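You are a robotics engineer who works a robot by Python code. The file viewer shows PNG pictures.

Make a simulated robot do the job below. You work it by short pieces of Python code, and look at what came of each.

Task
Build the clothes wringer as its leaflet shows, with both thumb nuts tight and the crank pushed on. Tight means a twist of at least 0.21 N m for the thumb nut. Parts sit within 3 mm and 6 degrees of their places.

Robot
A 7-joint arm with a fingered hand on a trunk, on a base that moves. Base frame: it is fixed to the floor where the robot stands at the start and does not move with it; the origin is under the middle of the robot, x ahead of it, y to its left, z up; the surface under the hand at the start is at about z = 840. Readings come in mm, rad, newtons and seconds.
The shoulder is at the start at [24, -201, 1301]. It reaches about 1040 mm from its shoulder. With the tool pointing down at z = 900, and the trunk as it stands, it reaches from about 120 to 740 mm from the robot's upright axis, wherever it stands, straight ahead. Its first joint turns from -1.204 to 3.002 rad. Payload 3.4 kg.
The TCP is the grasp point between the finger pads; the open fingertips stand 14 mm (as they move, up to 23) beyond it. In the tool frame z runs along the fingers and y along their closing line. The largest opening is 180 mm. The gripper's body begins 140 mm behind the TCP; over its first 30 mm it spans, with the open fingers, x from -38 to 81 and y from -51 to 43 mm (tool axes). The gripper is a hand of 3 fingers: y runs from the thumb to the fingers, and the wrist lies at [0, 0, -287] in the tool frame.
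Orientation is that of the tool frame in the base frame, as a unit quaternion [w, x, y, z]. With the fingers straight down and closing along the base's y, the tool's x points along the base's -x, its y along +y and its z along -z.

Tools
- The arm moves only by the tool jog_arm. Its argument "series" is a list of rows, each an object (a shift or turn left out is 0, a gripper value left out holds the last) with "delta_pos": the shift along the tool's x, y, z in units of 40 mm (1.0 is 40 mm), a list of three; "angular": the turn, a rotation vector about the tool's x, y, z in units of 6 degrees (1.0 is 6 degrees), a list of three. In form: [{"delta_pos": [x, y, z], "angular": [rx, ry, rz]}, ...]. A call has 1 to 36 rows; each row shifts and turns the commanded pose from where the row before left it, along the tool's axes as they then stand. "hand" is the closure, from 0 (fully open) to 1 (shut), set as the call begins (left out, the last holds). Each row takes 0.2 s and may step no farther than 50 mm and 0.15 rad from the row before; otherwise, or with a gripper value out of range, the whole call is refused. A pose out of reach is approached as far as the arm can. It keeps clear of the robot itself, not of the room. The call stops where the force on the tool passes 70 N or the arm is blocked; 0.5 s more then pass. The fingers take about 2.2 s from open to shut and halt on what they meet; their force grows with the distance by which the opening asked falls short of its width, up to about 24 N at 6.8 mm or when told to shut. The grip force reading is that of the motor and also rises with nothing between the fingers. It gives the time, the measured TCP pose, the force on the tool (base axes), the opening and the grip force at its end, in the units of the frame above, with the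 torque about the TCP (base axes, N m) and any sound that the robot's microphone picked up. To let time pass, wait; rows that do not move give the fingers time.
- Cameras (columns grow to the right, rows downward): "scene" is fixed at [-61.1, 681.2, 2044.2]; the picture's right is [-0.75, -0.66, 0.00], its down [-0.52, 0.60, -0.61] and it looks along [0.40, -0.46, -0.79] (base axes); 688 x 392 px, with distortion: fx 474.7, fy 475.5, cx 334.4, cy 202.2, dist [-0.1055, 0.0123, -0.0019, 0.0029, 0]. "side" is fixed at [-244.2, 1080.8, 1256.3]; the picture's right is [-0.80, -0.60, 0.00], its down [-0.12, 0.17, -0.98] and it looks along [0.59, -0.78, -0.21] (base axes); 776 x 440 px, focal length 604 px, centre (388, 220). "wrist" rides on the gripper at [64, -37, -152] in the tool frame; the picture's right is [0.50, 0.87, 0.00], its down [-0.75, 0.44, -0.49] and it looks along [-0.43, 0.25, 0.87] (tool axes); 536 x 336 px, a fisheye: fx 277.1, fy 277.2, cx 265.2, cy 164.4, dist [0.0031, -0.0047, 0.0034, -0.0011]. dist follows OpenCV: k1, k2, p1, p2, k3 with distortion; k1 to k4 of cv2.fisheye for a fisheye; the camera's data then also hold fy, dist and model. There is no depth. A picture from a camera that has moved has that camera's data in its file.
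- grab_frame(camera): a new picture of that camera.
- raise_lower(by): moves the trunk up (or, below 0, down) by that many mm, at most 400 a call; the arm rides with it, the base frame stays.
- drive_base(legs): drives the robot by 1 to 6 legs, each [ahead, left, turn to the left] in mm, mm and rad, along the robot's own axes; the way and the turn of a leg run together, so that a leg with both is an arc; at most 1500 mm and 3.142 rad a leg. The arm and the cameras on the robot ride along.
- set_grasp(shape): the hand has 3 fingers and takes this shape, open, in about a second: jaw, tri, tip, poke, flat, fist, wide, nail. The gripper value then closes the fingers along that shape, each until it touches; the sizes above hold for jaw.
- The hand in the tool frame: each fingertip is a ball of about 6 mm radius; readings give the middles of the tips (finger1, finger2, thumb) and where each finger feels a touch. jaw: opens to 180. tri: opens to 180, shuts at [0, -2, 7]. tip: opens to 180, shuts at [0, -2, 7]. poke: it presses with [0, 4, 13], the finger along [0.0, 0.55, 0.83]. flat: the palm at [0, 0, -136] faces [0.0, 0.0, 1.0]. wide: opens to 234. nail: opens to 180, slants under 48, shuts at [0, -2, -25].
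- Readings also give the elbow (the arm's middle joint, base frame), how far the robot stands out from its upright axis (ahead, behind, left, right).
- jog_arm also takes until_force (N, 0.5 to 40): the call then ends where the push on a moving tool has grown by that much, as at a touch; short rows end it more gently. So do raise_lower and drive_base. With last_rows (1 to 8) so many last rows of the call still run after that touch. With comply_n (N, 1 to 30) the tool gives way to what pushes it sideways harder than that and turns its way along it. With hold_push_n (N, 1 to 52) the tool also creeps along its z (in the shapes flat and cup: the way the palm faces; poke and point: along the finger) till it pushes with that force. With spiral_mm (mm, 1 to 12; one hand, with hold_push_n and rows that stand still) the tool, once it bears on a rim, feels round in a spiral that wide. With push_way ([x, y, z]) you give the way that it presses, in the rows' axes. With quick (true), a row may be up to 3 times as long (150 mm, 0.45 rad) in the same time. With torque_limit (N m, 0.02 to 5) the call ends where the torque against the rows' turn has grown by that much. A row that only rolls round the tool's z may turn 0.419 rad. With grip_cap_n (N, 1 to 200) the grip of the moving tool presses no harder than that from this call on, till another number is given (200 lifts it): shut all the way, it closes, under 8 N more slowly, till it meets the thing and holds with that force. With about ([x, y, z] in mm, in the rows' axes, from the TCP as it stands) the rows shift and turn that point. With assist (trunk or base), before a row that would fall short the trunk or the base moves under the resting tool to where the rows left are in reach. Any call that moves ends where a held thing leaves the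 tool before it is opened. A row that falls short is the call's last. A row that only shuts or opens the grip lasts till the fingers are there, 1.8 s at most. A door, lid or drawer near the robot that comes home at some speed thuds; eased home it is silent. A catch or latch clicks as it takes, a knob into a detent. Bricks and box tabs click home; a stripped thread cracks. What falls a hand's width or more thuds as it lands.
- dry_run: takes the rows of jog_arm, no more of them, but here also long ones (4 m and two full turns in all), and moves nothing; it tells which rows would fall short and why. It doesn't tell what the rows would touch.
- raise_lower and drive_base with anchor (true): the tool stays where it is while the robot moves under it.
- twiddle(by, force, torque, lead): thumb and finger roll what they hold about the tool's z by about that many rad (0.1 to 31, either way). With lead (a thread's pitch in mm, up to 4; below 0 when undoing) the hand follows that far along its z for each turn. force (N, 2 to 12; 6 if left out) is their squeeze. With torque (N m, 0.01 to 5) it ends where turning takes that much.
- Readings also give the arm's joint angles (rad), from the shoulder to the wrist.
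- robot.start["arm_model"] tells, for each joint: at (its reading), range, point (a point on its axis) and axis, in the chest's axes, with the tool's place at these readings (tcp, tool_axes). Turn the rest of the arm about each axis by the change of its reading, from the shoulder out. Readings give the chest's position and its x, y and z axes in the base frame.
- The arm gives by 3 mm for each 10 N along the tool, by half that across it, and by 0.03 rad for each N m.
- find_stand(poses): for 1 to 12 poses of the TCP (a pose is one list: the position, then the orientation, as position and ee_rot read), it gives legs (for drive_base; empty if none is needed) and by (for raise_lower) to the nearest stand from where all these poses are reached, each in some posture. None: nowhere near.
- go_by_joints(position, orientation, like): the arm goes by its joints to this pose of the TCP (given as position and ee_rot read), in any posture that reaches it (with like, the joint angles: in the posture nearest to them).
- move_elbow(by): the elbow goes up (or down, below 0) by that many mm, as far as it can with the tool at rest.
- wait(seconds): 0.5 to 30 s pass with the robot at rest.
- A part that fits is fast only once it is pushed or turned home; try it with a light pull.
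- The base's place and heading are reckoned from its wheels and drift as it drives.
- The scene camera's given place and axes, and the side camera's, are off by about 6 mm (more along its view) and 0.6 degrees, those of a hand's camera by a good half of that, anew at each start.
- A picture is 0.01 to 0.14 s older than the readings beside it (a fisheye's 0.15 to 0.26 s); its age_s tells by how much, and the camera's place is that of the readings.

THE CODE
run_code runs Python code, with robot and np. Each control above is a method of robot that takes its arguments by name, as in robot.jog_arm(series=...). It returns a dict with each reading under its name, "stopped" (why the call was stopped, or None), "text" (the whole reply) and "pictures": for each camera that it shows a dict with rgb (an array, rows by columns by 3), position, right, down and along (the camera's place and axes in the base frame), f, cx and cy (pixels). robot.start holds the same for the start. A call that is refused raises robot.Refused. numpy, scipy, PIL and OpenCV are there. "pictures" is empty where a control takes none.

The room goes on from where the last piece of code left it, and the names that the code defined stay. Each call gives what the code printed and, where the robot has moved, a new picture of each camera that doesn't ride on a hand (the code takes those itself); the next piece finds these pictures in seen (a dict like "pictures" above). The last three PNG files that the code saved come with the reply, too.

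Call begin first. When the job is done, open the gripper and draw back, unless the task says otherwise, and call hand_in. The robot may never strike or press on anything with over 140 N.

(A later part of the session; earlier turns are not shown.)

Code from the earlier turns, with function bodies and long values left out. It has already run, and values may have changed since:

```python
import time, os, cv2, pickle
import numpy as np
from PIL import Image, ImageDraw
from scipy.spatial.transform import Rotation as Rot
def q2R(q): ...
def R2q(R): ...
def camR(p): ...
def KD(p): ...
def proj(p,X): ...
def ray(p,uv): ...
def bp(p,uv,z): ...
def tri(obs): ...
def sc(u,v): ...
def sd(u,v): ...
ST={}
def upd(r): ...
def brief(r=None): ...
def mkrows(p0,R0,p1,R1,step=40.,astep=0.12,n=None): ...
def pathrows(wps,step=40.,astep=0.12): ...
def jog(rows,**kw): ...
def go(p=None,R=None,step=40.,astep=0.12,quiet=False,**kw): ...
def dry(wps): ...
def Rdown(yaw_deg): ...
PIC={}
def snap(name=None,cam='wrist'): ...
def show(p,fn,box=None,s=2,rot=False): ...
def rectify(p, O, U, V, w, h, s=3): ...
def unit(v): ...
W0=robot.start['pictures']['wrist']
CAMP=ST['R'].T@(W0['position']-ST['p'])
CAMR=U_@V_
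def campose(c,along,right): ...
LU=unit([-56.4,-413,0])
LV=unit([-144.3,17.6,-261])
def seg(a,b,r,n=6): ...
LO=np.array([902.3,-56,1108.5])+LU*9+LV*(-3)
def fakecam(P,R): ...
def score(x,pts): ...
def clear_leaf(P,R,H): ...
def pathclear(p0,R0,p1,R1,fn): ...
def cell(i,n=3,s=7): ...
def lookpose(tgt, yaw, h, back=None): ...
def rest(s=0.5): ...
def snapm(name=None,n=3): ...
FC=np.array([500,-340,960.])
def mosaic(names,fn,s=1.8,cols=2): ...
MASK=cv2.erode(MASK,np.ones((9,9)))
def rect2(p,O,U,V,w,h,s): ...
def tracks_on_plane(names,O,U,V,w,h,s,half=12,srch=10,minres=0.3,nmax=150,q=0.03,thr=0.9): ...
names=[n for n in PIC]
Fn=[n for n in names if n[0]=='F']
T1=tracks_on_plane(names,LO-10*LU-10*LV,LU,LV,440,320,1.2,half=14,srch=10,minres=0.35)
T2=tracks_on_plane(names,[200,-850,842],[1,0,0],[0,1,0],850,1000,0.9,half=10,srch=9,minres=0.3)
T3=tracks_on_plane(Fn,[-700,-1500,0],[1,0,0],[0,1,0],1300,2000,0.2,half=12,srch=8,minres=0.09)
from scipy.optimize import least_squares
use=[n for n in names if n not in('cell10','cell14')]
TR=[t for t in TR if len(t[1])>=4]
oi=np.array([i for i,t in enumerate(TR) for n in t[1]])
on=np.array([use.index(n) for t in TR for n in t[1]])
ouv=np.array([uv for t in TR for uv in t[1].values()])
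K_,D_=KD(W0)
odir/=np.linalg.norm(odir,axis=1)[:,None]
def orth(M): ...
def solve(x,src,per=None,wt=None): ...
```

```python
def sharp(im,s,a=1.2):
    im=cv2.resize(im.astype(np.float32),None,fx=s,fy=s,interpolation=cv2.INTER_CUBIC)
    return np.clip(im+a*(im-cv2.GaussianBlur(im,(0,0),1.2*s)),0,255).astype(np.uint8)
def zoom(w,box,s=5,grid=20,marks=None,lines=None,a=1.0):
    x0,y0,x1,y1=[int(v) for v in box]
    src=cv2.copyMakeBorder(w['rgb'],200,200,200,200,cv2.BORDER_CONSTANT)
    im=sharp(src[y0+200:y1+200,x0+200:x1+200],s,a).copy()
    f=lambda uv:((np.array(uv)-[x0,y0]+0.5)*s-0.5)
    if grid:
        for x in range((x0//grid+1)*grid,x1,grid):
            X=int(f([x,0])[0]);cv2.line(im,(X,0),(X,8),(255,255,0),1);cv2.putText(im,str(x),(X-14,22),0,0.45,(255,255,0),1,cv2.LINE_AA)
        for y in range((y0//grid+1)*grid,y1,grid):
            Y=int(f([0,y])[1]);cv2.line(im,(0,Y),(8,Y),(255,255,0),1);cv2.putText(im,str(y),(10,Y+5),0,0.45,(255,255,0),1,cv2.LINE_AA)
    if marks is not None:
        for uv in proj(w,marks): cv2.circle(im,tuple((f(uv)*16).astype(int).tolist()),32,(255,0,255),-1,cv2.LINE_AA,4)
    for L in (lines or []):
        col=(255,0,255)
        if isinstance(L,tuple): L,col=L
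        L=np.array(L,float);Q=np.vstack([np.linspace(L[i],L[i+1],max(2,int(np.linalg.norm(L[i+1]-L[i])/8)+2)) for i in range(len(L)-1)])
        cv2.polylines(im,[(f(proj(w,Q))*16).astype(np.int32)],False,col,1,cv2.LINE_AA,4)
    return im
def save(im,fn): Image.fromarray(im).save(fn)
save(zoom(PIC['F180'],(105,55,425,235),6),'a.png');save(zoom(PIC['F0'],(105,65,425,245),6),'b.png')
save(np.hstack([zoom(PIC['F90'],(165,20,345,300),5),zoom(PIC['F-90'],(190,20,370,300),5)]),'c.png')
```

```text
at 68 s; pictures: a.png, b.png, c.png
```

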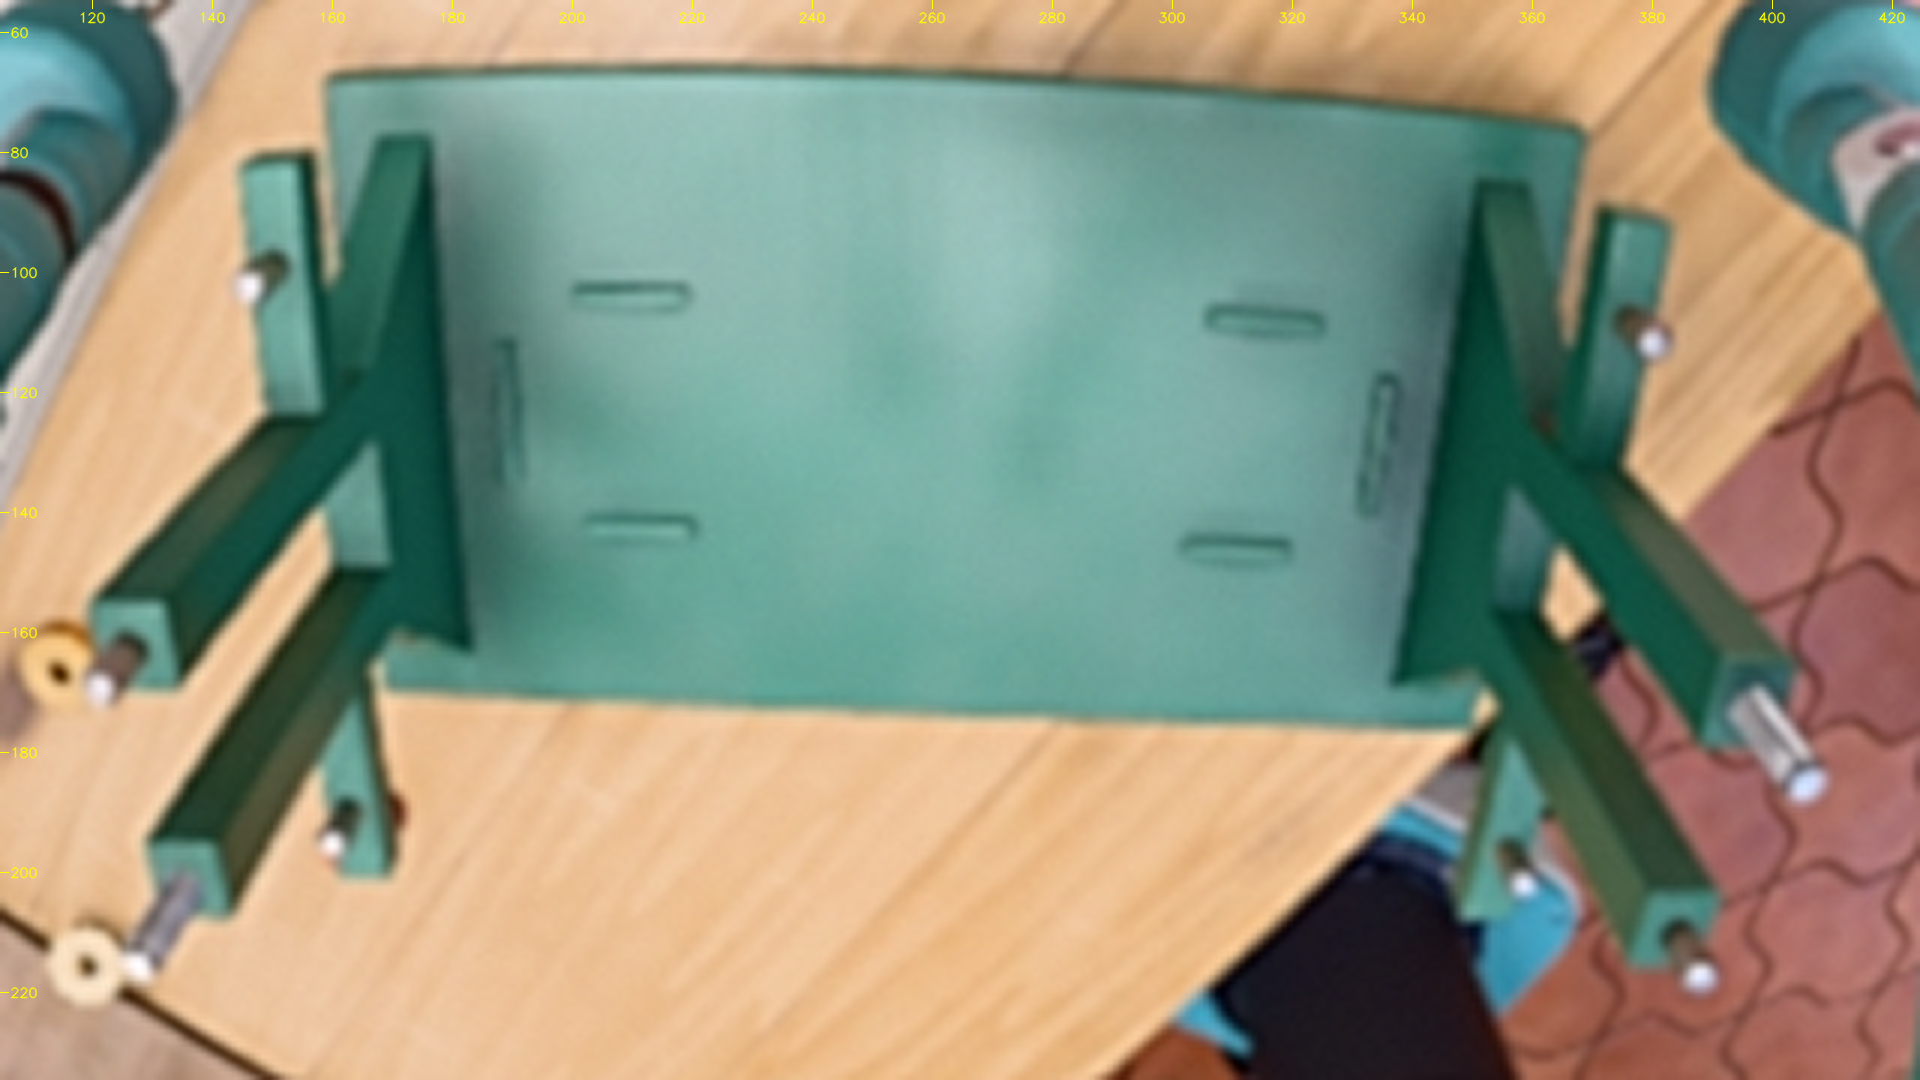

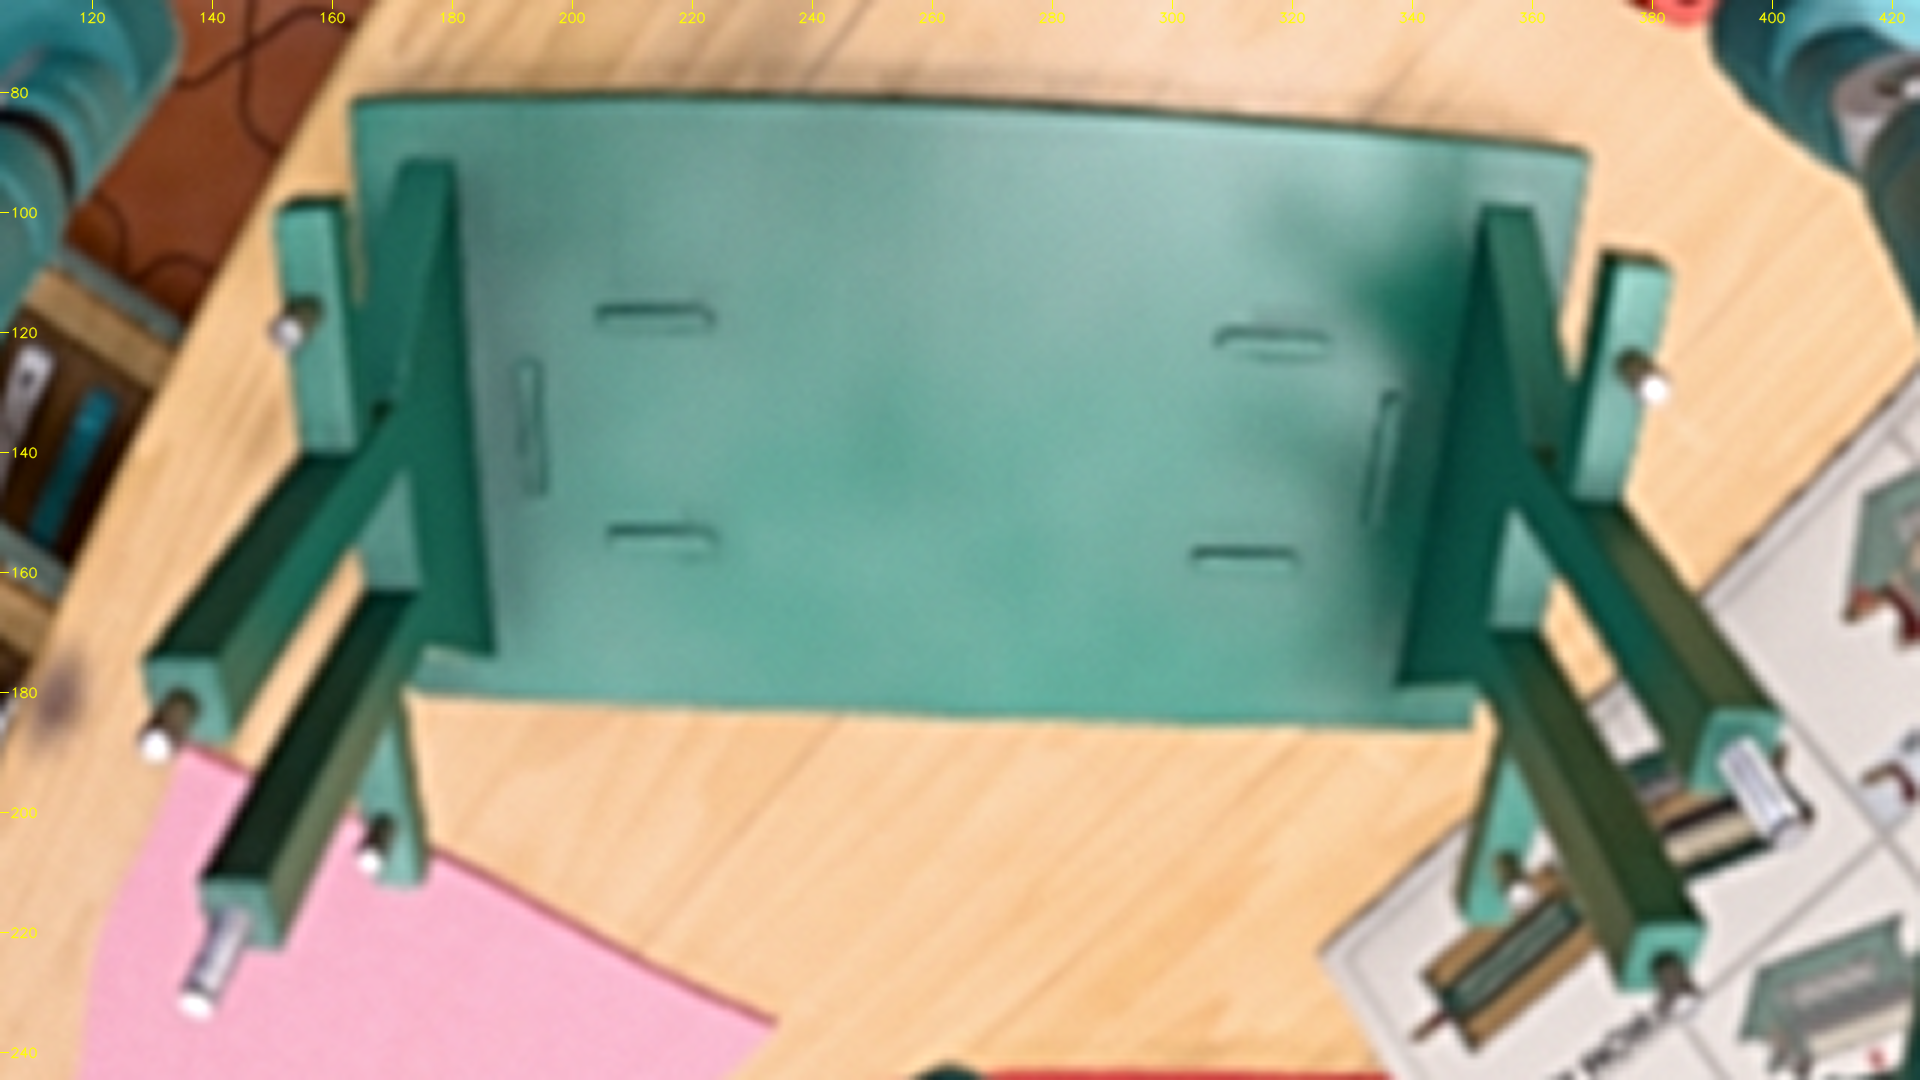

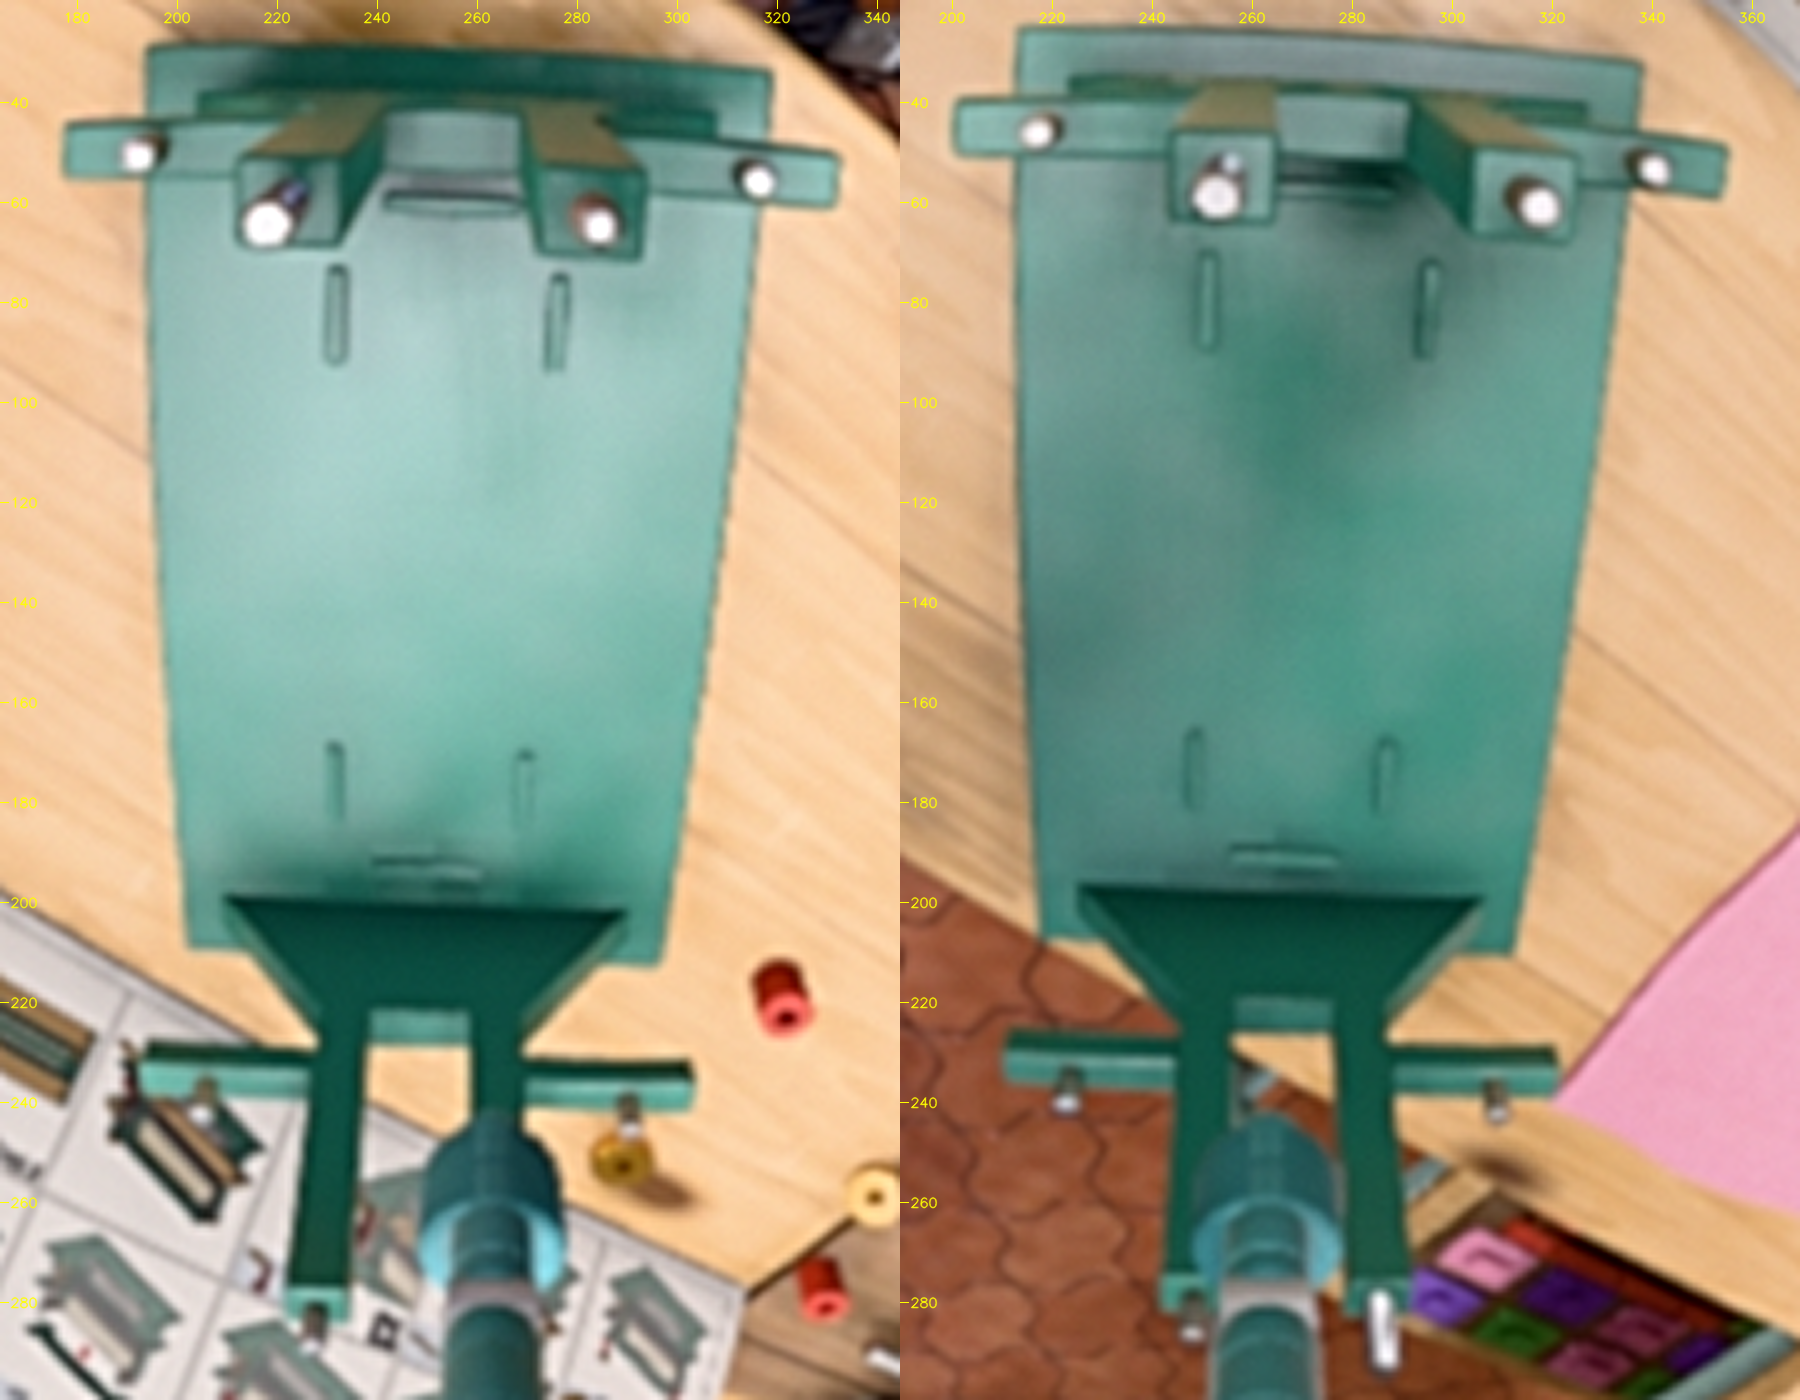

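```python
def zz(o,s,off=0): return lambda x,y:np.array([o[0]+(x-off+0.5)/s-0.5,o[1]+(y+0.5)/s-0.5])
PN=['bx','by','z0','px','py','tx','ty','zt','zs','za','ay','qy','zq','zp','zl','rx','ry','ex','zr']
P0=dict(bx=160,by=90,z0=848,px=140,py=25,tx=8,ty=9,zt=1025,zs=910,za=940,ay=90,qy=70,zq=950,zp=1040,zl=1055,rx=80,ry=32,ex=115,zr=851)
def fp(name,G):
    k=name.split('.');sx=-1 if k[1][0]=='L' else 1; sy={'f':-1,'b':1,'m':0}[k[1][1]]
    t=k[0]
    if t=='S': return [sx*G['px'],sy*G['py'],G['zl'] if sx*sy>0 else G['zp']]
    if t=='P': return [sx*G['px'],sy*G['qy'],G['zq']]
    if t=='C': return [sx*G['bx'],sy*G['by'],G['z0']]
    if t=='T': return [sx*(G['px']+(1 if k[2][0]=='o' else -1)*G['tx']),sy*G['py']+(1 if k[2][1]=='b' else -1)*G['ty'],G['zt']]
    if t=='G': return [sx*(G['px']+(1 if k[2]=='o' else -1)*G['tx']),sy*(G['py']-G['ty']),G['zs']]
    if t=='A': return [sx*(G['px']+(1 if k[2]=='o' else -1)*G['tx']),sy*G['ay'],G['za']]
    if t=='R': return [sx*(G['rx'] if sy else G['ex']),sy*G['ry'],G['zr']]
MAN={'F180':(zz((105,55),6),{'S.Lb':(100,687),'S.Lf':(137,965),'S.Rb':(1805,783),'S.Rf':(1700,975),'P.Lb':(249,286),'P.Lf':(332,843),'P.Rb':(1653,342),'P.Rf':(1523,883),'C.Lb':(329,80),'C.Rb':(1583,133),'C.Rf':(1472,729),'C.Lf':(386,690),'T.Lb.ob':(90,602),'T.Lb.ib':(164,600),'T.Lb.if':(180,686),'T.Lf.ob':(147,840),'T.Lf.ib':(214,841),'T.Lf.if':(232,915),'T.Rb.ib':(1719,657),'T.Rb.ob':(1795,664),'T.Rb.if':(1702,745),'T.Rf.ib':(1648,888),'T.Rf.ob':(1718,893),'T.Rf.if':(1628,964),'G.Lf.i':(389,567),'G.Lf.o':(335,566),'G.Rf.i':(1493,607),'G.Rf.o':(1541,611),'A.Lb.o':(241,162),'A.Lb.i':(301,157),'A.Rb.i':(1610,214),'A.Rb.o':(1670,222),'R.Lb':(632,298),'R.Lf':(641,527),'R.Rb':(1265,325),'R.Rf':(1235,551),'R.Lm':(509,410),'R.Rm':(1377,446)}),
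'F0':(zz((105,65),6),{'S.Rf':(156,745),'S.Rb':(197,1003),'S.Lf':(1783,828),'P.Rf':(289,328),'P.Rb':(370,859),'P.Lf':(1654,388),'P.Lb':(1521,893),'C.Rf':(354,106),'C.Lf':(1590,155),'C.Lb':(1471,729),'C.Rb':(407,693),'T.Rf.of':(143,658),'T.Rf.if':(213,657),'T.Rf.ib':(231,738),'T.Rb.of':(200,879),'T.Rb.if':(264,879),'T.Rb.ib':(282,950),'T.Lf.if':(1712,709),'T.Lf.of':(1783,713),'T.Lb.if':(1638,922),'T.Lb.of':(1705,926),'T.Lb.ib':(1620,987),'G.Rb.i':(418,590),'G.Rb.o':(367,590),'G.Lb.i':(1491,628),'G.Lb.o':(1541,630),'A.Rb.i':(424,883),'A.Lb.i':(1465,922),'R.Rf':(655,320),'R.Rb':(663,540),'R.Lf':(1272,345),'R.Lb':(1244,561)}),
'F90':(zz((165,20),5),{'S.Rb':(267,227),'S.Rf':(599,228),'P.Rb':(139,155),'P.Rf':(759,181),'P.Lb':(203,1112),'P.Lf':(629,1130),'S.Lb':(312,1343),'C.Rb':(147,47),'C.Rf':(773,71),'C.Lb':(190,946),'C.Lf':(662,966),'T.Rb.ob':(241,155),'T.Rb.of':(342,158),'T.Rb.if':(338,246),'T.Rf.ob':(541,166),'T.Rf.of':(647,171),'T.Rf.if':(641,260),'T.Rf.ib':(537,256),'G.Lb.i':(368,1010),'G.Lf.i':(471,1013),'A.Rb.o':(66,123),'A.Rf.o':(839,152),'R.Rb':(336,315),'R.Rf':(557,323)}),
'F-90':(zz((190,20),5,900),{'S.Lf':(1217,199),'S.Lb':(1541,207),'P.Lf':(1038,132),'P.Lb':(1654,170),'P.Rf':(1067,1102),'P.Rb':(1496,1113),'S.Rb':(1385,1361),'S.Rf':(1193,1332),'C.Lf':(1019,30),'C.Lb':(1644,63),'C.Rb':(1513,955),'C.Rf':(1043,938),'T.Lf.of':(1172,128),'T.Lf.ob':(1276,131),'T.Lf.ib':(1274,222),'T.Lf.if':(1170,220),'T.Lb.of':(1476,149),'T.Lb.ob':(1579,156),'T.Lb.ib':(1572,242),'T.Lb.if':(1471,235),'A.Lf.o':(956,99),'A.Lb.o':(1729,145),'R.Lf':(1208,300),'R.Lb':(1429,309)}),
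'F135':(zz((0,0),1.8,965),{'S.Rb':(1613,160),'P.Rb':(1520,71),'C.Rb':(1501,28),'C.Lb':(1246,273),'C.Lf':(1374,381),'S.Lf':(1303,489),'P.Lf':(1362,431),'P.Lb':(1237,332),'S.Rf':(1659,231)}),
'F45':(lambda x,y:zz((0,0),1.8,965)(x,y-605),{'P.Rf':(1350,695),'S.Rf':(1259,781),'S.Rb':(1194,858),'C.Rf':(1377,646),'C.Lf':(1608,906),'C.Lb':(1473,1001),'P.Lf':(1608,973)}),
'F-45':(zz((0,0),1.8,965),{'P.Lf':(1549,99),'S.Lf':(1646,198),'C.Lf':(1521,47),'C.Rf':(1265,290),'C.Rb':(1397,396),'S.Rb':(1329,513),'P.Rb':(1384,445)})}
use=[n for n in names if n not in('cell10','cell14','cell12','cell13')]
TR=[(X,{k:v for k,v in ob.items() if k in use}) for X,ob in T1+T2];TR=[t for t in TR if len(t[1])>=4]
oi=np.array([i for i,t in enumerate(TR) for n in t[1]]);on=np.array([use.index(n) for t in TR for n in t[1]]);ouv=np.array([uv for t in TR for uv in t[1].values()])
odir=cv2.fisheye.undistortPoints(ouv.reshape(-1,1,2),K_,D_).reshape(-1,2);odir=np.c_[odir,np.ones(len(odir))];odir/=np.linalg.norm(odir,axis=1)[:,None]
def Rz(a): a=np.radians(a); return np.array([[np.cos(a),-np.sin(a),0],[np.sin(a),np.cos(a),0],[0,0,1]])
def fixcam(w,x,per=None):
    C=orth(camR(w));P=w['position']+C@x[:3];C=C@Rot.from_rotvec(x[3:6]).as_matrix()
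    if per is not None: P=P+per[:3];C=Rot.from_rotvec(per[3:]).as_matrix()@C
    d=dict(w);d.update(position=P,right=C[:,0],down=C[:,1],along=C[:,2]);return d
def fun(z):
    x=z[:6];fr=z[6:9];G=dict(zip(PN,z[9:9+len(PN)]));per=z[9+len(PN):].reshape(-1,6)
    r=[solve(x,'cam',per)[0].ravel()/0.3]
    for n,(f,d) in MAN.items():
        w=fixcam(PIC[n],x,per[use.index(n)])
        X=np.array([fp(k,G) for k in d])@Rz(fr[2]).T+[fr[0],fr[1],0]
        r.append((proj(w,X)-np.array([f(*v) for v in d.values()])).ravel()/0.4)
    r=np.concatenate(r);r=r/np.sqrt(np.sqrt(1+r**2/2))
    return np.r_[r,(per/np.r_[.5,.5,.5,.002,.002,.002]).ravel(),x/np.r_[3,3,3,.006,.006,.006]]
z0=np.r_[np.zeros(6),500,-340,209,[P0[k] for k in PN],np.zeros(6*len(use))]
t=time.time();s=least_squares(fun,z0,x_scale='jac',max_nfev=30);print(time.time()-t,s.cost,len(s.fun))
z=s.x;cov=np.linalg.inv(s.jac.T@s.jac);sd_=np.sqrt(np.diag(cov))
print('cam',z[:3],np.degrees(z[3:6]),sd_[:3],np.degrees(sd_[3:6]));print('frame',z[6:9],sd_[6:9]);G=dict(zip(PN,z[9:9+len(PN)]));print({k:round(v,1) for k,v in G.items()})
per=z[9+len(PN):].reshape(-1,6)
for n,q in zip(use,per):print(n,q[:3],q[3:]*1000)
```

```text
4.666090250015259 374.8015880253531 2828
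cam [1.71 1.85 2.88] [0.11 0.26 0.42] [0.22 0.42 0.35] [0.05 0.05 0.05]
frame [ 507.36 -349.73  207.  ] [0.23 0.23 0.05]
{'bx': np.float64(158.6), 'by': np.float64(88.4), 'z0': np.float64(851.2), 'px': np.float64(137.7), 'py': np.float64(24.7), 'tx': np.float64(7.2), 'ty': np.float64(8.4), 'zt': np.float64(1027.0), 'zs': np.float64(914.5), 'za': np.float64(941.1), 'ay': np.float64(87.3), 'qy': np.float64(66.0), 'zq': np.float64(957.0), 'zp': np.float64(1041.3), 'zl': np.float64(1051.5), 'rx': np.float64(79.8), 'ry': np.float64(32.0), 'ex': np.float64(113.9), 'zr': np.float64(855.5)}
L0 [-0.12 -0.07 -0.65] [1.66 4.51 0.26]
cell0 [ 0.19  0.01 -0.51] [0.23 3.2  1.5 ]
cell1 [-0.98  0.42  0.34] [ 0.02  0.26 -0.1 ]
cell2 [-0.15 -0.73 -1.02] [-1.31  2.06 -0.99]
cell3 [1.12 1.17 0.08] [ 1.47 -2.5   3.46]
cell4 [-0.51 -1.02  0.04] [-0.75  0.65 -3.37]
cell9 [ 1.01 -0.19  0.88] [-2.4  -4.21 -2.36]
cell8 [-0.83  0.42  0.13] [-0.28 -0.33 -0.24]
cell7 [-2.38 -0.52  1.68] [-0.07 -1.35  0.01]
cell6 [ 0.31 -0.36  0.07] [-0.85 -0.05 -0.81]
cell5 [0.68 0.02 0.01] [-1.4  -0.78  0.61]
cell11 [-0.12  0.54 -0.02] [ 0.33 -0.04  0.04]
b1 [ 0.8  -0.04  0.52] [-1.6  -2.75 -0.25]
b2 [ 0.97  0.01 -1.62] [ 4.01 -0.2  -5.48]
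F180 [-0.24 -0.44  0.1 ] [-1.09 -0.5   0.67]
F135 [ 0.15 -0.27  0.16] [-1.4   1.53  1.26]
F90 [ 0.01  0.1  -0.3 ] [ 2.73 -0.08  1.82]
F45 [ 0.38 -0.03 -0.26] [ 0.53  1.21 -0.2 ]
F0 [-0.54  0.07  0.26] [0.63 0.82 0.09]
F-45 [-0.16  0.24  0.08] [ 0.08  1.88 -2.91]
F-90 [0.41 0.66 0.02] [-1.08 -0.87  0.41]
at 68 s; pictures: none, as the robot has not moved
```

```python
XC=z[:6].copy(); FR=z[6:9].copy(); G={k:float(v) for k,v in G.items()}
for n,q in zip(use,per): PIC[n+'c']=fixcam(PIC[n],XC,q)
_snapm=snapm
def shot(name=None,n=3):
    w=fixcam(_snapm(None,n),XC)
    w['tips']=np.array(ST['r']['fingertips'])
    if name: PIC[name]=w; pickle.dump(w,open('pic_'+name+'.pkl','wb'))
    return w
cp=np.mean([PIC[n]['R'].T@(PIC[n]['position']-PIC[n]['tcp']) for n in use],0);cr=orth(np.mean([PIC[n]['R'].T@camR(PIC[n]) for n in use],0))
print(cp,cr)
CAMP=cp+cr@XC[:3];CAMR=cr@Rot.from_rotvec(XC[3:]).as_matrix();print(CAMP,CAMR)
go([520,-200,1110],Rdown(0));go([480,-60,1110],Rdown(60));go([480,-60,1000],Rdown(60))
def tipsW(w): return w['tips']@CAMR@camR(w).T+w['position']-CAMP@CAMR@camR(w).T
ims=[]
w=shot('h_open');ims.append(zoom(w,(0,0,536,336),1.75,50,marks=tipsW(w)))
for h in (0.5,0.8,1.0):
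    r=jog([{}]*8,hand=h,grip_cap_n=10);brief();print(r['fingertips'])
    w=shot('h_%g'%h);ims.append(zoom(w,(0,0,536,336),1.75,50,marks=tipsW(w)))
save(np.vstack([np.hstack(ims[:2]),np.hstack(ims[2:])]),'a.png')
```

```text
[  63.83  -37.44 -151.55] [[ 0.5  -0.75 -0.43]
 [ 0.87  0.44  0.25]
 [-0.   -0.49  0.87]]
[  62.07  -34.44 -149.96] [[ 0.5  -0.76 -0.42]
 [ 0.87  0.43  0.25]
 [-0.01 -0.49  0.87]]
t=71.6 p=[519.1, -198.5, 1110.4] z=[ 0.01 -0.   -1.  ] y=[ 1.   -0.    0.01] F=[0.4, 0.1, 0.1] T=[-0.03, 0.0, -0.05] w=179.7 ff=0.0 {"joints allow a turn about the tool's z of": [1.92, -4.189]}
t=74.0 p=[479.1, -61.0, 1108.6] z=[ 0.   -0.01 -1.  ] y=[ 0.5   0.87 -0.01] F=[-0.6, 0.0, 0.5] T=[0.0, 0.0, -0.02] w=179.7 ff=0.0 {"joints allow a turn about the tool's z of": [3.142, -3.316]}
t=75.8 p=[480.1, -59.8, 1001.4] z=[-0.01  0.   -1.  ] y=[ 0.49  0.87 -0.  ] F=[-0.7, -0.1, -0.1] T=[0.01, -0.01, 0.02] w=179.7 ff=0.0 {"joints allow a turn about the tool's z of": [2.618, -3.316]}
t=79.5 p=[480.1, -59.9, 1001.4] z=[-0.01  0.   -1.  ] y=[ 0.49  0.87 -0.  ] F=[-0.2, 0.0, -0.9] T=[-0.01, -0.05, -0.01] w=89.6 ff=0.0 {'mean force': [-0.02, 0.11, 0.15], "joints allow a turn about the tool's z of": [2.618, -3.316]}
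[[43.6, 26.2, 7.0], [-43.6, 26.0, 6.9], [-0.2, -51.2, 6.7]]
t=82.6 p=[480.1, -59.9, 1001.4] z=[-0.01  0.   -1.  ] y=[ 0.49  0.87 -0.  ] F=[-0.1, -0.1, -0.5] T=[0.0, -0.03, 0.03] w=37.0 ff=0.0 {'mean force': [0.0, -0.07, 0.04], "joints allow a turn about the tool's z of": [2.618, -3.316]}
[[21.0, 12.0, 7.2], [-20.9, 11.7, 7.0], [0.3, -24.5, 7.0]]
t=86.3 p=[480.1, -59.9, 1001.4] z=[-0.01  0.   -1.  ] y=[ 0.49  0.87 -0.  ] F=[-1.1, -0.2, 0.3] T=[0.03, 0.01, -0.05] w=0.0 ff=9.5 {'mean force': [-0.03, -0.12, 0.0], "joints allow a turn about the tool's z of": [2.618, -3.316]}
[[4.6, 3.9, 7.6], [-4.4, 4.3, 6.9], [-0.9, -2.8, 6.7]]
at 87 s; pictures: scene, side, a.png
```

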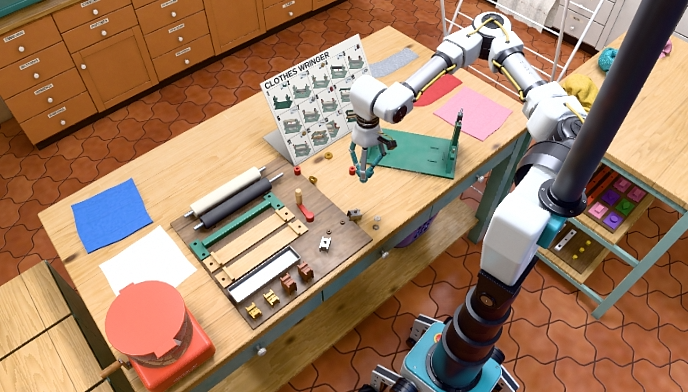

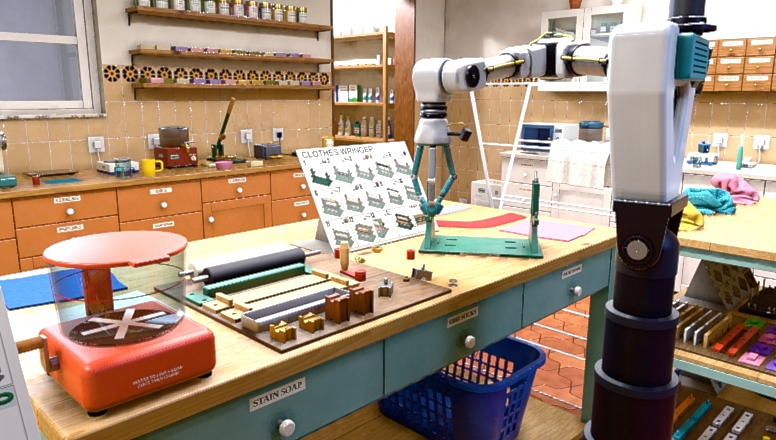

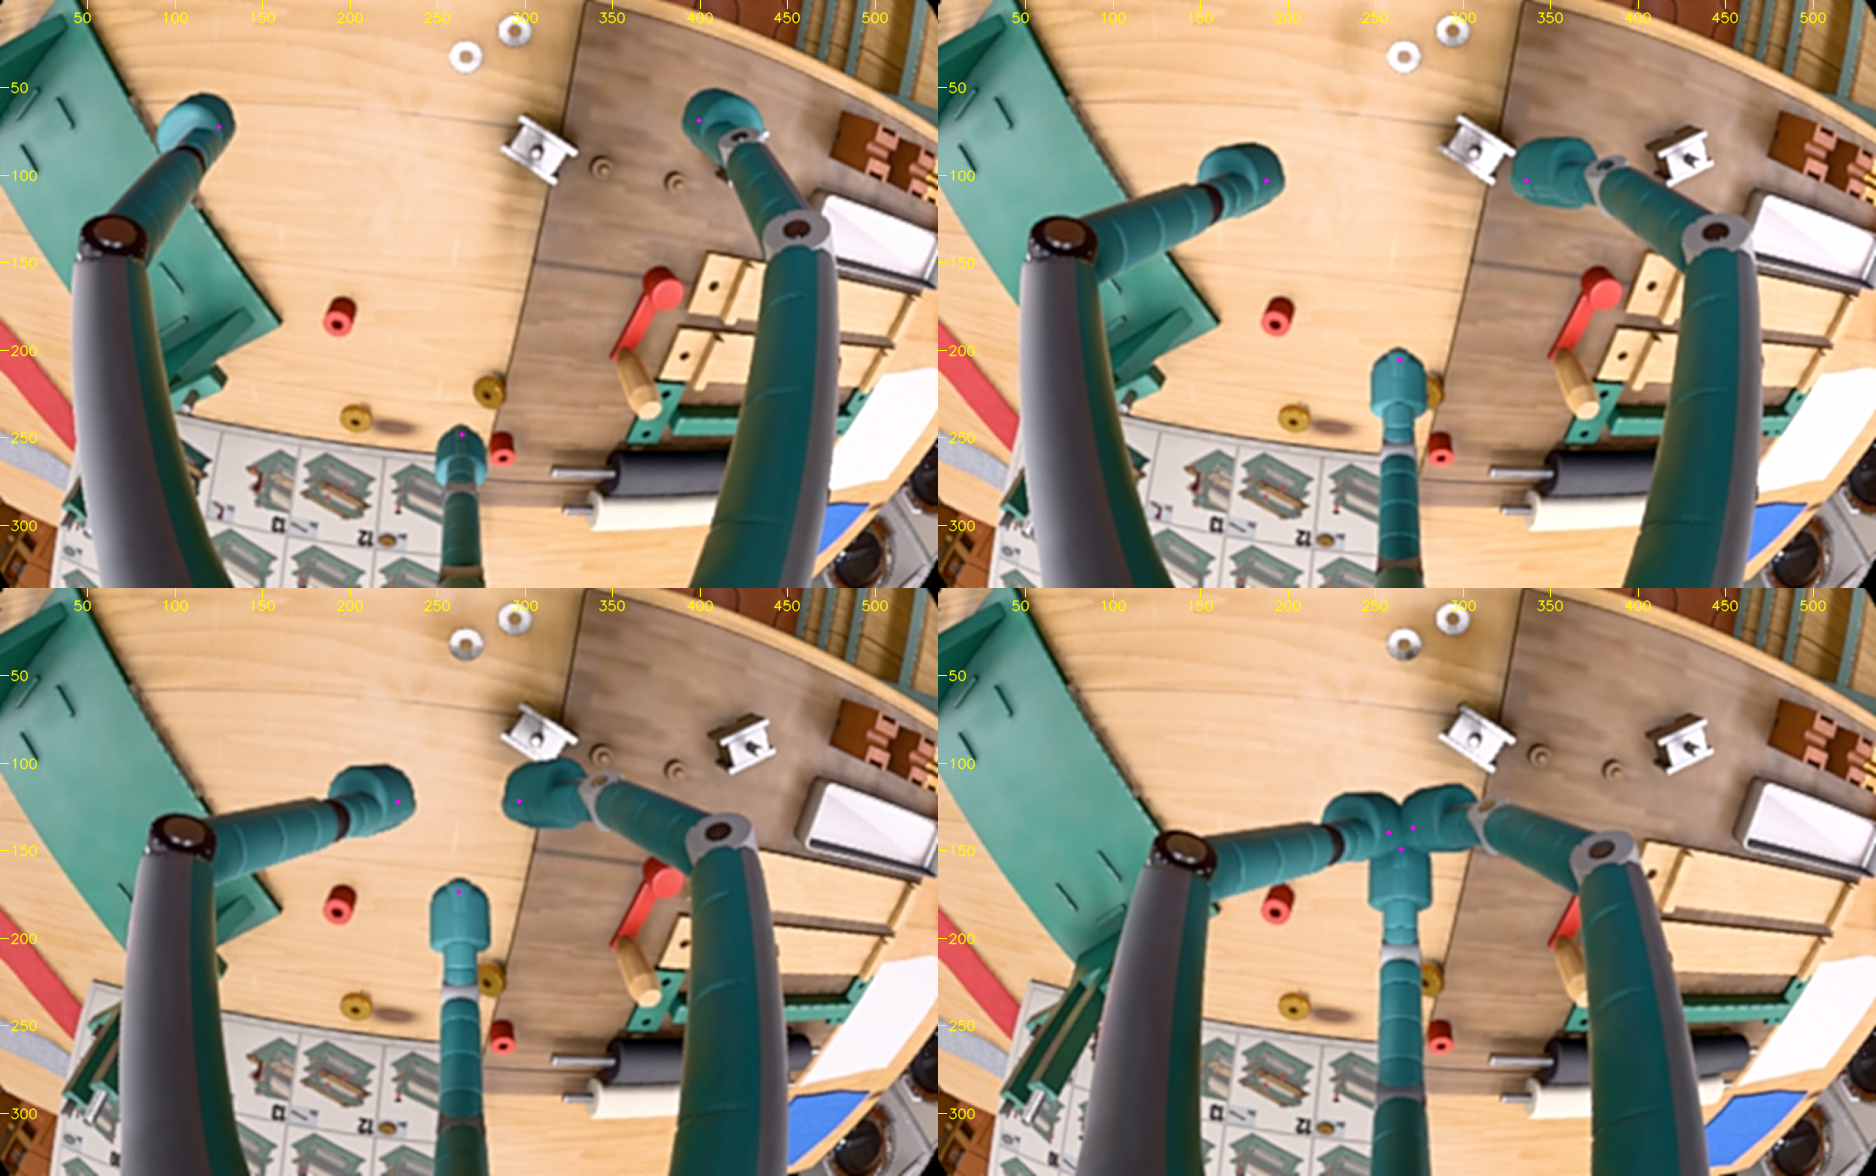

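```python
ims=[];sims=[]
for shp in ('tip','nail'):
    upd(robot.set_grasp(shape=shp))
    for h in (0.7,0.9):
        r=jog([{}]*8,hand=h,grip_cap_n=10);print(shp,h,r['width'],r['fingertips'])
        w=shot('h_%s%g'%(shp,h));ims.append(zoom(w,(68,40,468,280),2.3,50,marks=tipsW(w)))
        sims.append(zoom(snap(cam='side'),(390,100,480,230),5,0))
save(np.vstack([np.hstack(ims[:2]),np.hstack(ims[2:])]),'a.png');save(np.hstack(sims),'b.png')
q=R2q(Rdown(90))
poses=[[466,415,865]+q,[830,190,880]+q,[385,-412,940]+q,[630,-287,940]+q,[630,-287,1100]+q,[385,-412,1100]+q,[700,-150,850]+q]
print(robot.find_stand(poses=poses)['text'])
save(zoom(seen['scene'],(300,180,600,392),5,20),'c.png')
```

```text
tip 0.7 52.5 [[29.3, 16.8, 8.4], [-28.9, 17.4, 6.8], [0.4, -32.7, 6.8]]
tip 0.9 17.9 [[13.0, 8.5, 6.9], [-12.7, 7.6, 6.8], [-0.3, -15.6, 6.9]]
nail 0.7 54.1 [[28.6, 16.9, -16.8], [-29.2, 17.3, -15.9], [-0.4, -32.8, -16.3]]
nail 0.9 17.8 [[12.7, 8.3, -25.2], [-13.4, 8.2, -24.8], [0.2, -15.5, -24.7]]
legs: [[300.0, 150.0, 0.0]]
by: 0.0
at 103 s; pictures: scene, side, a.png, b.png, c.png
```

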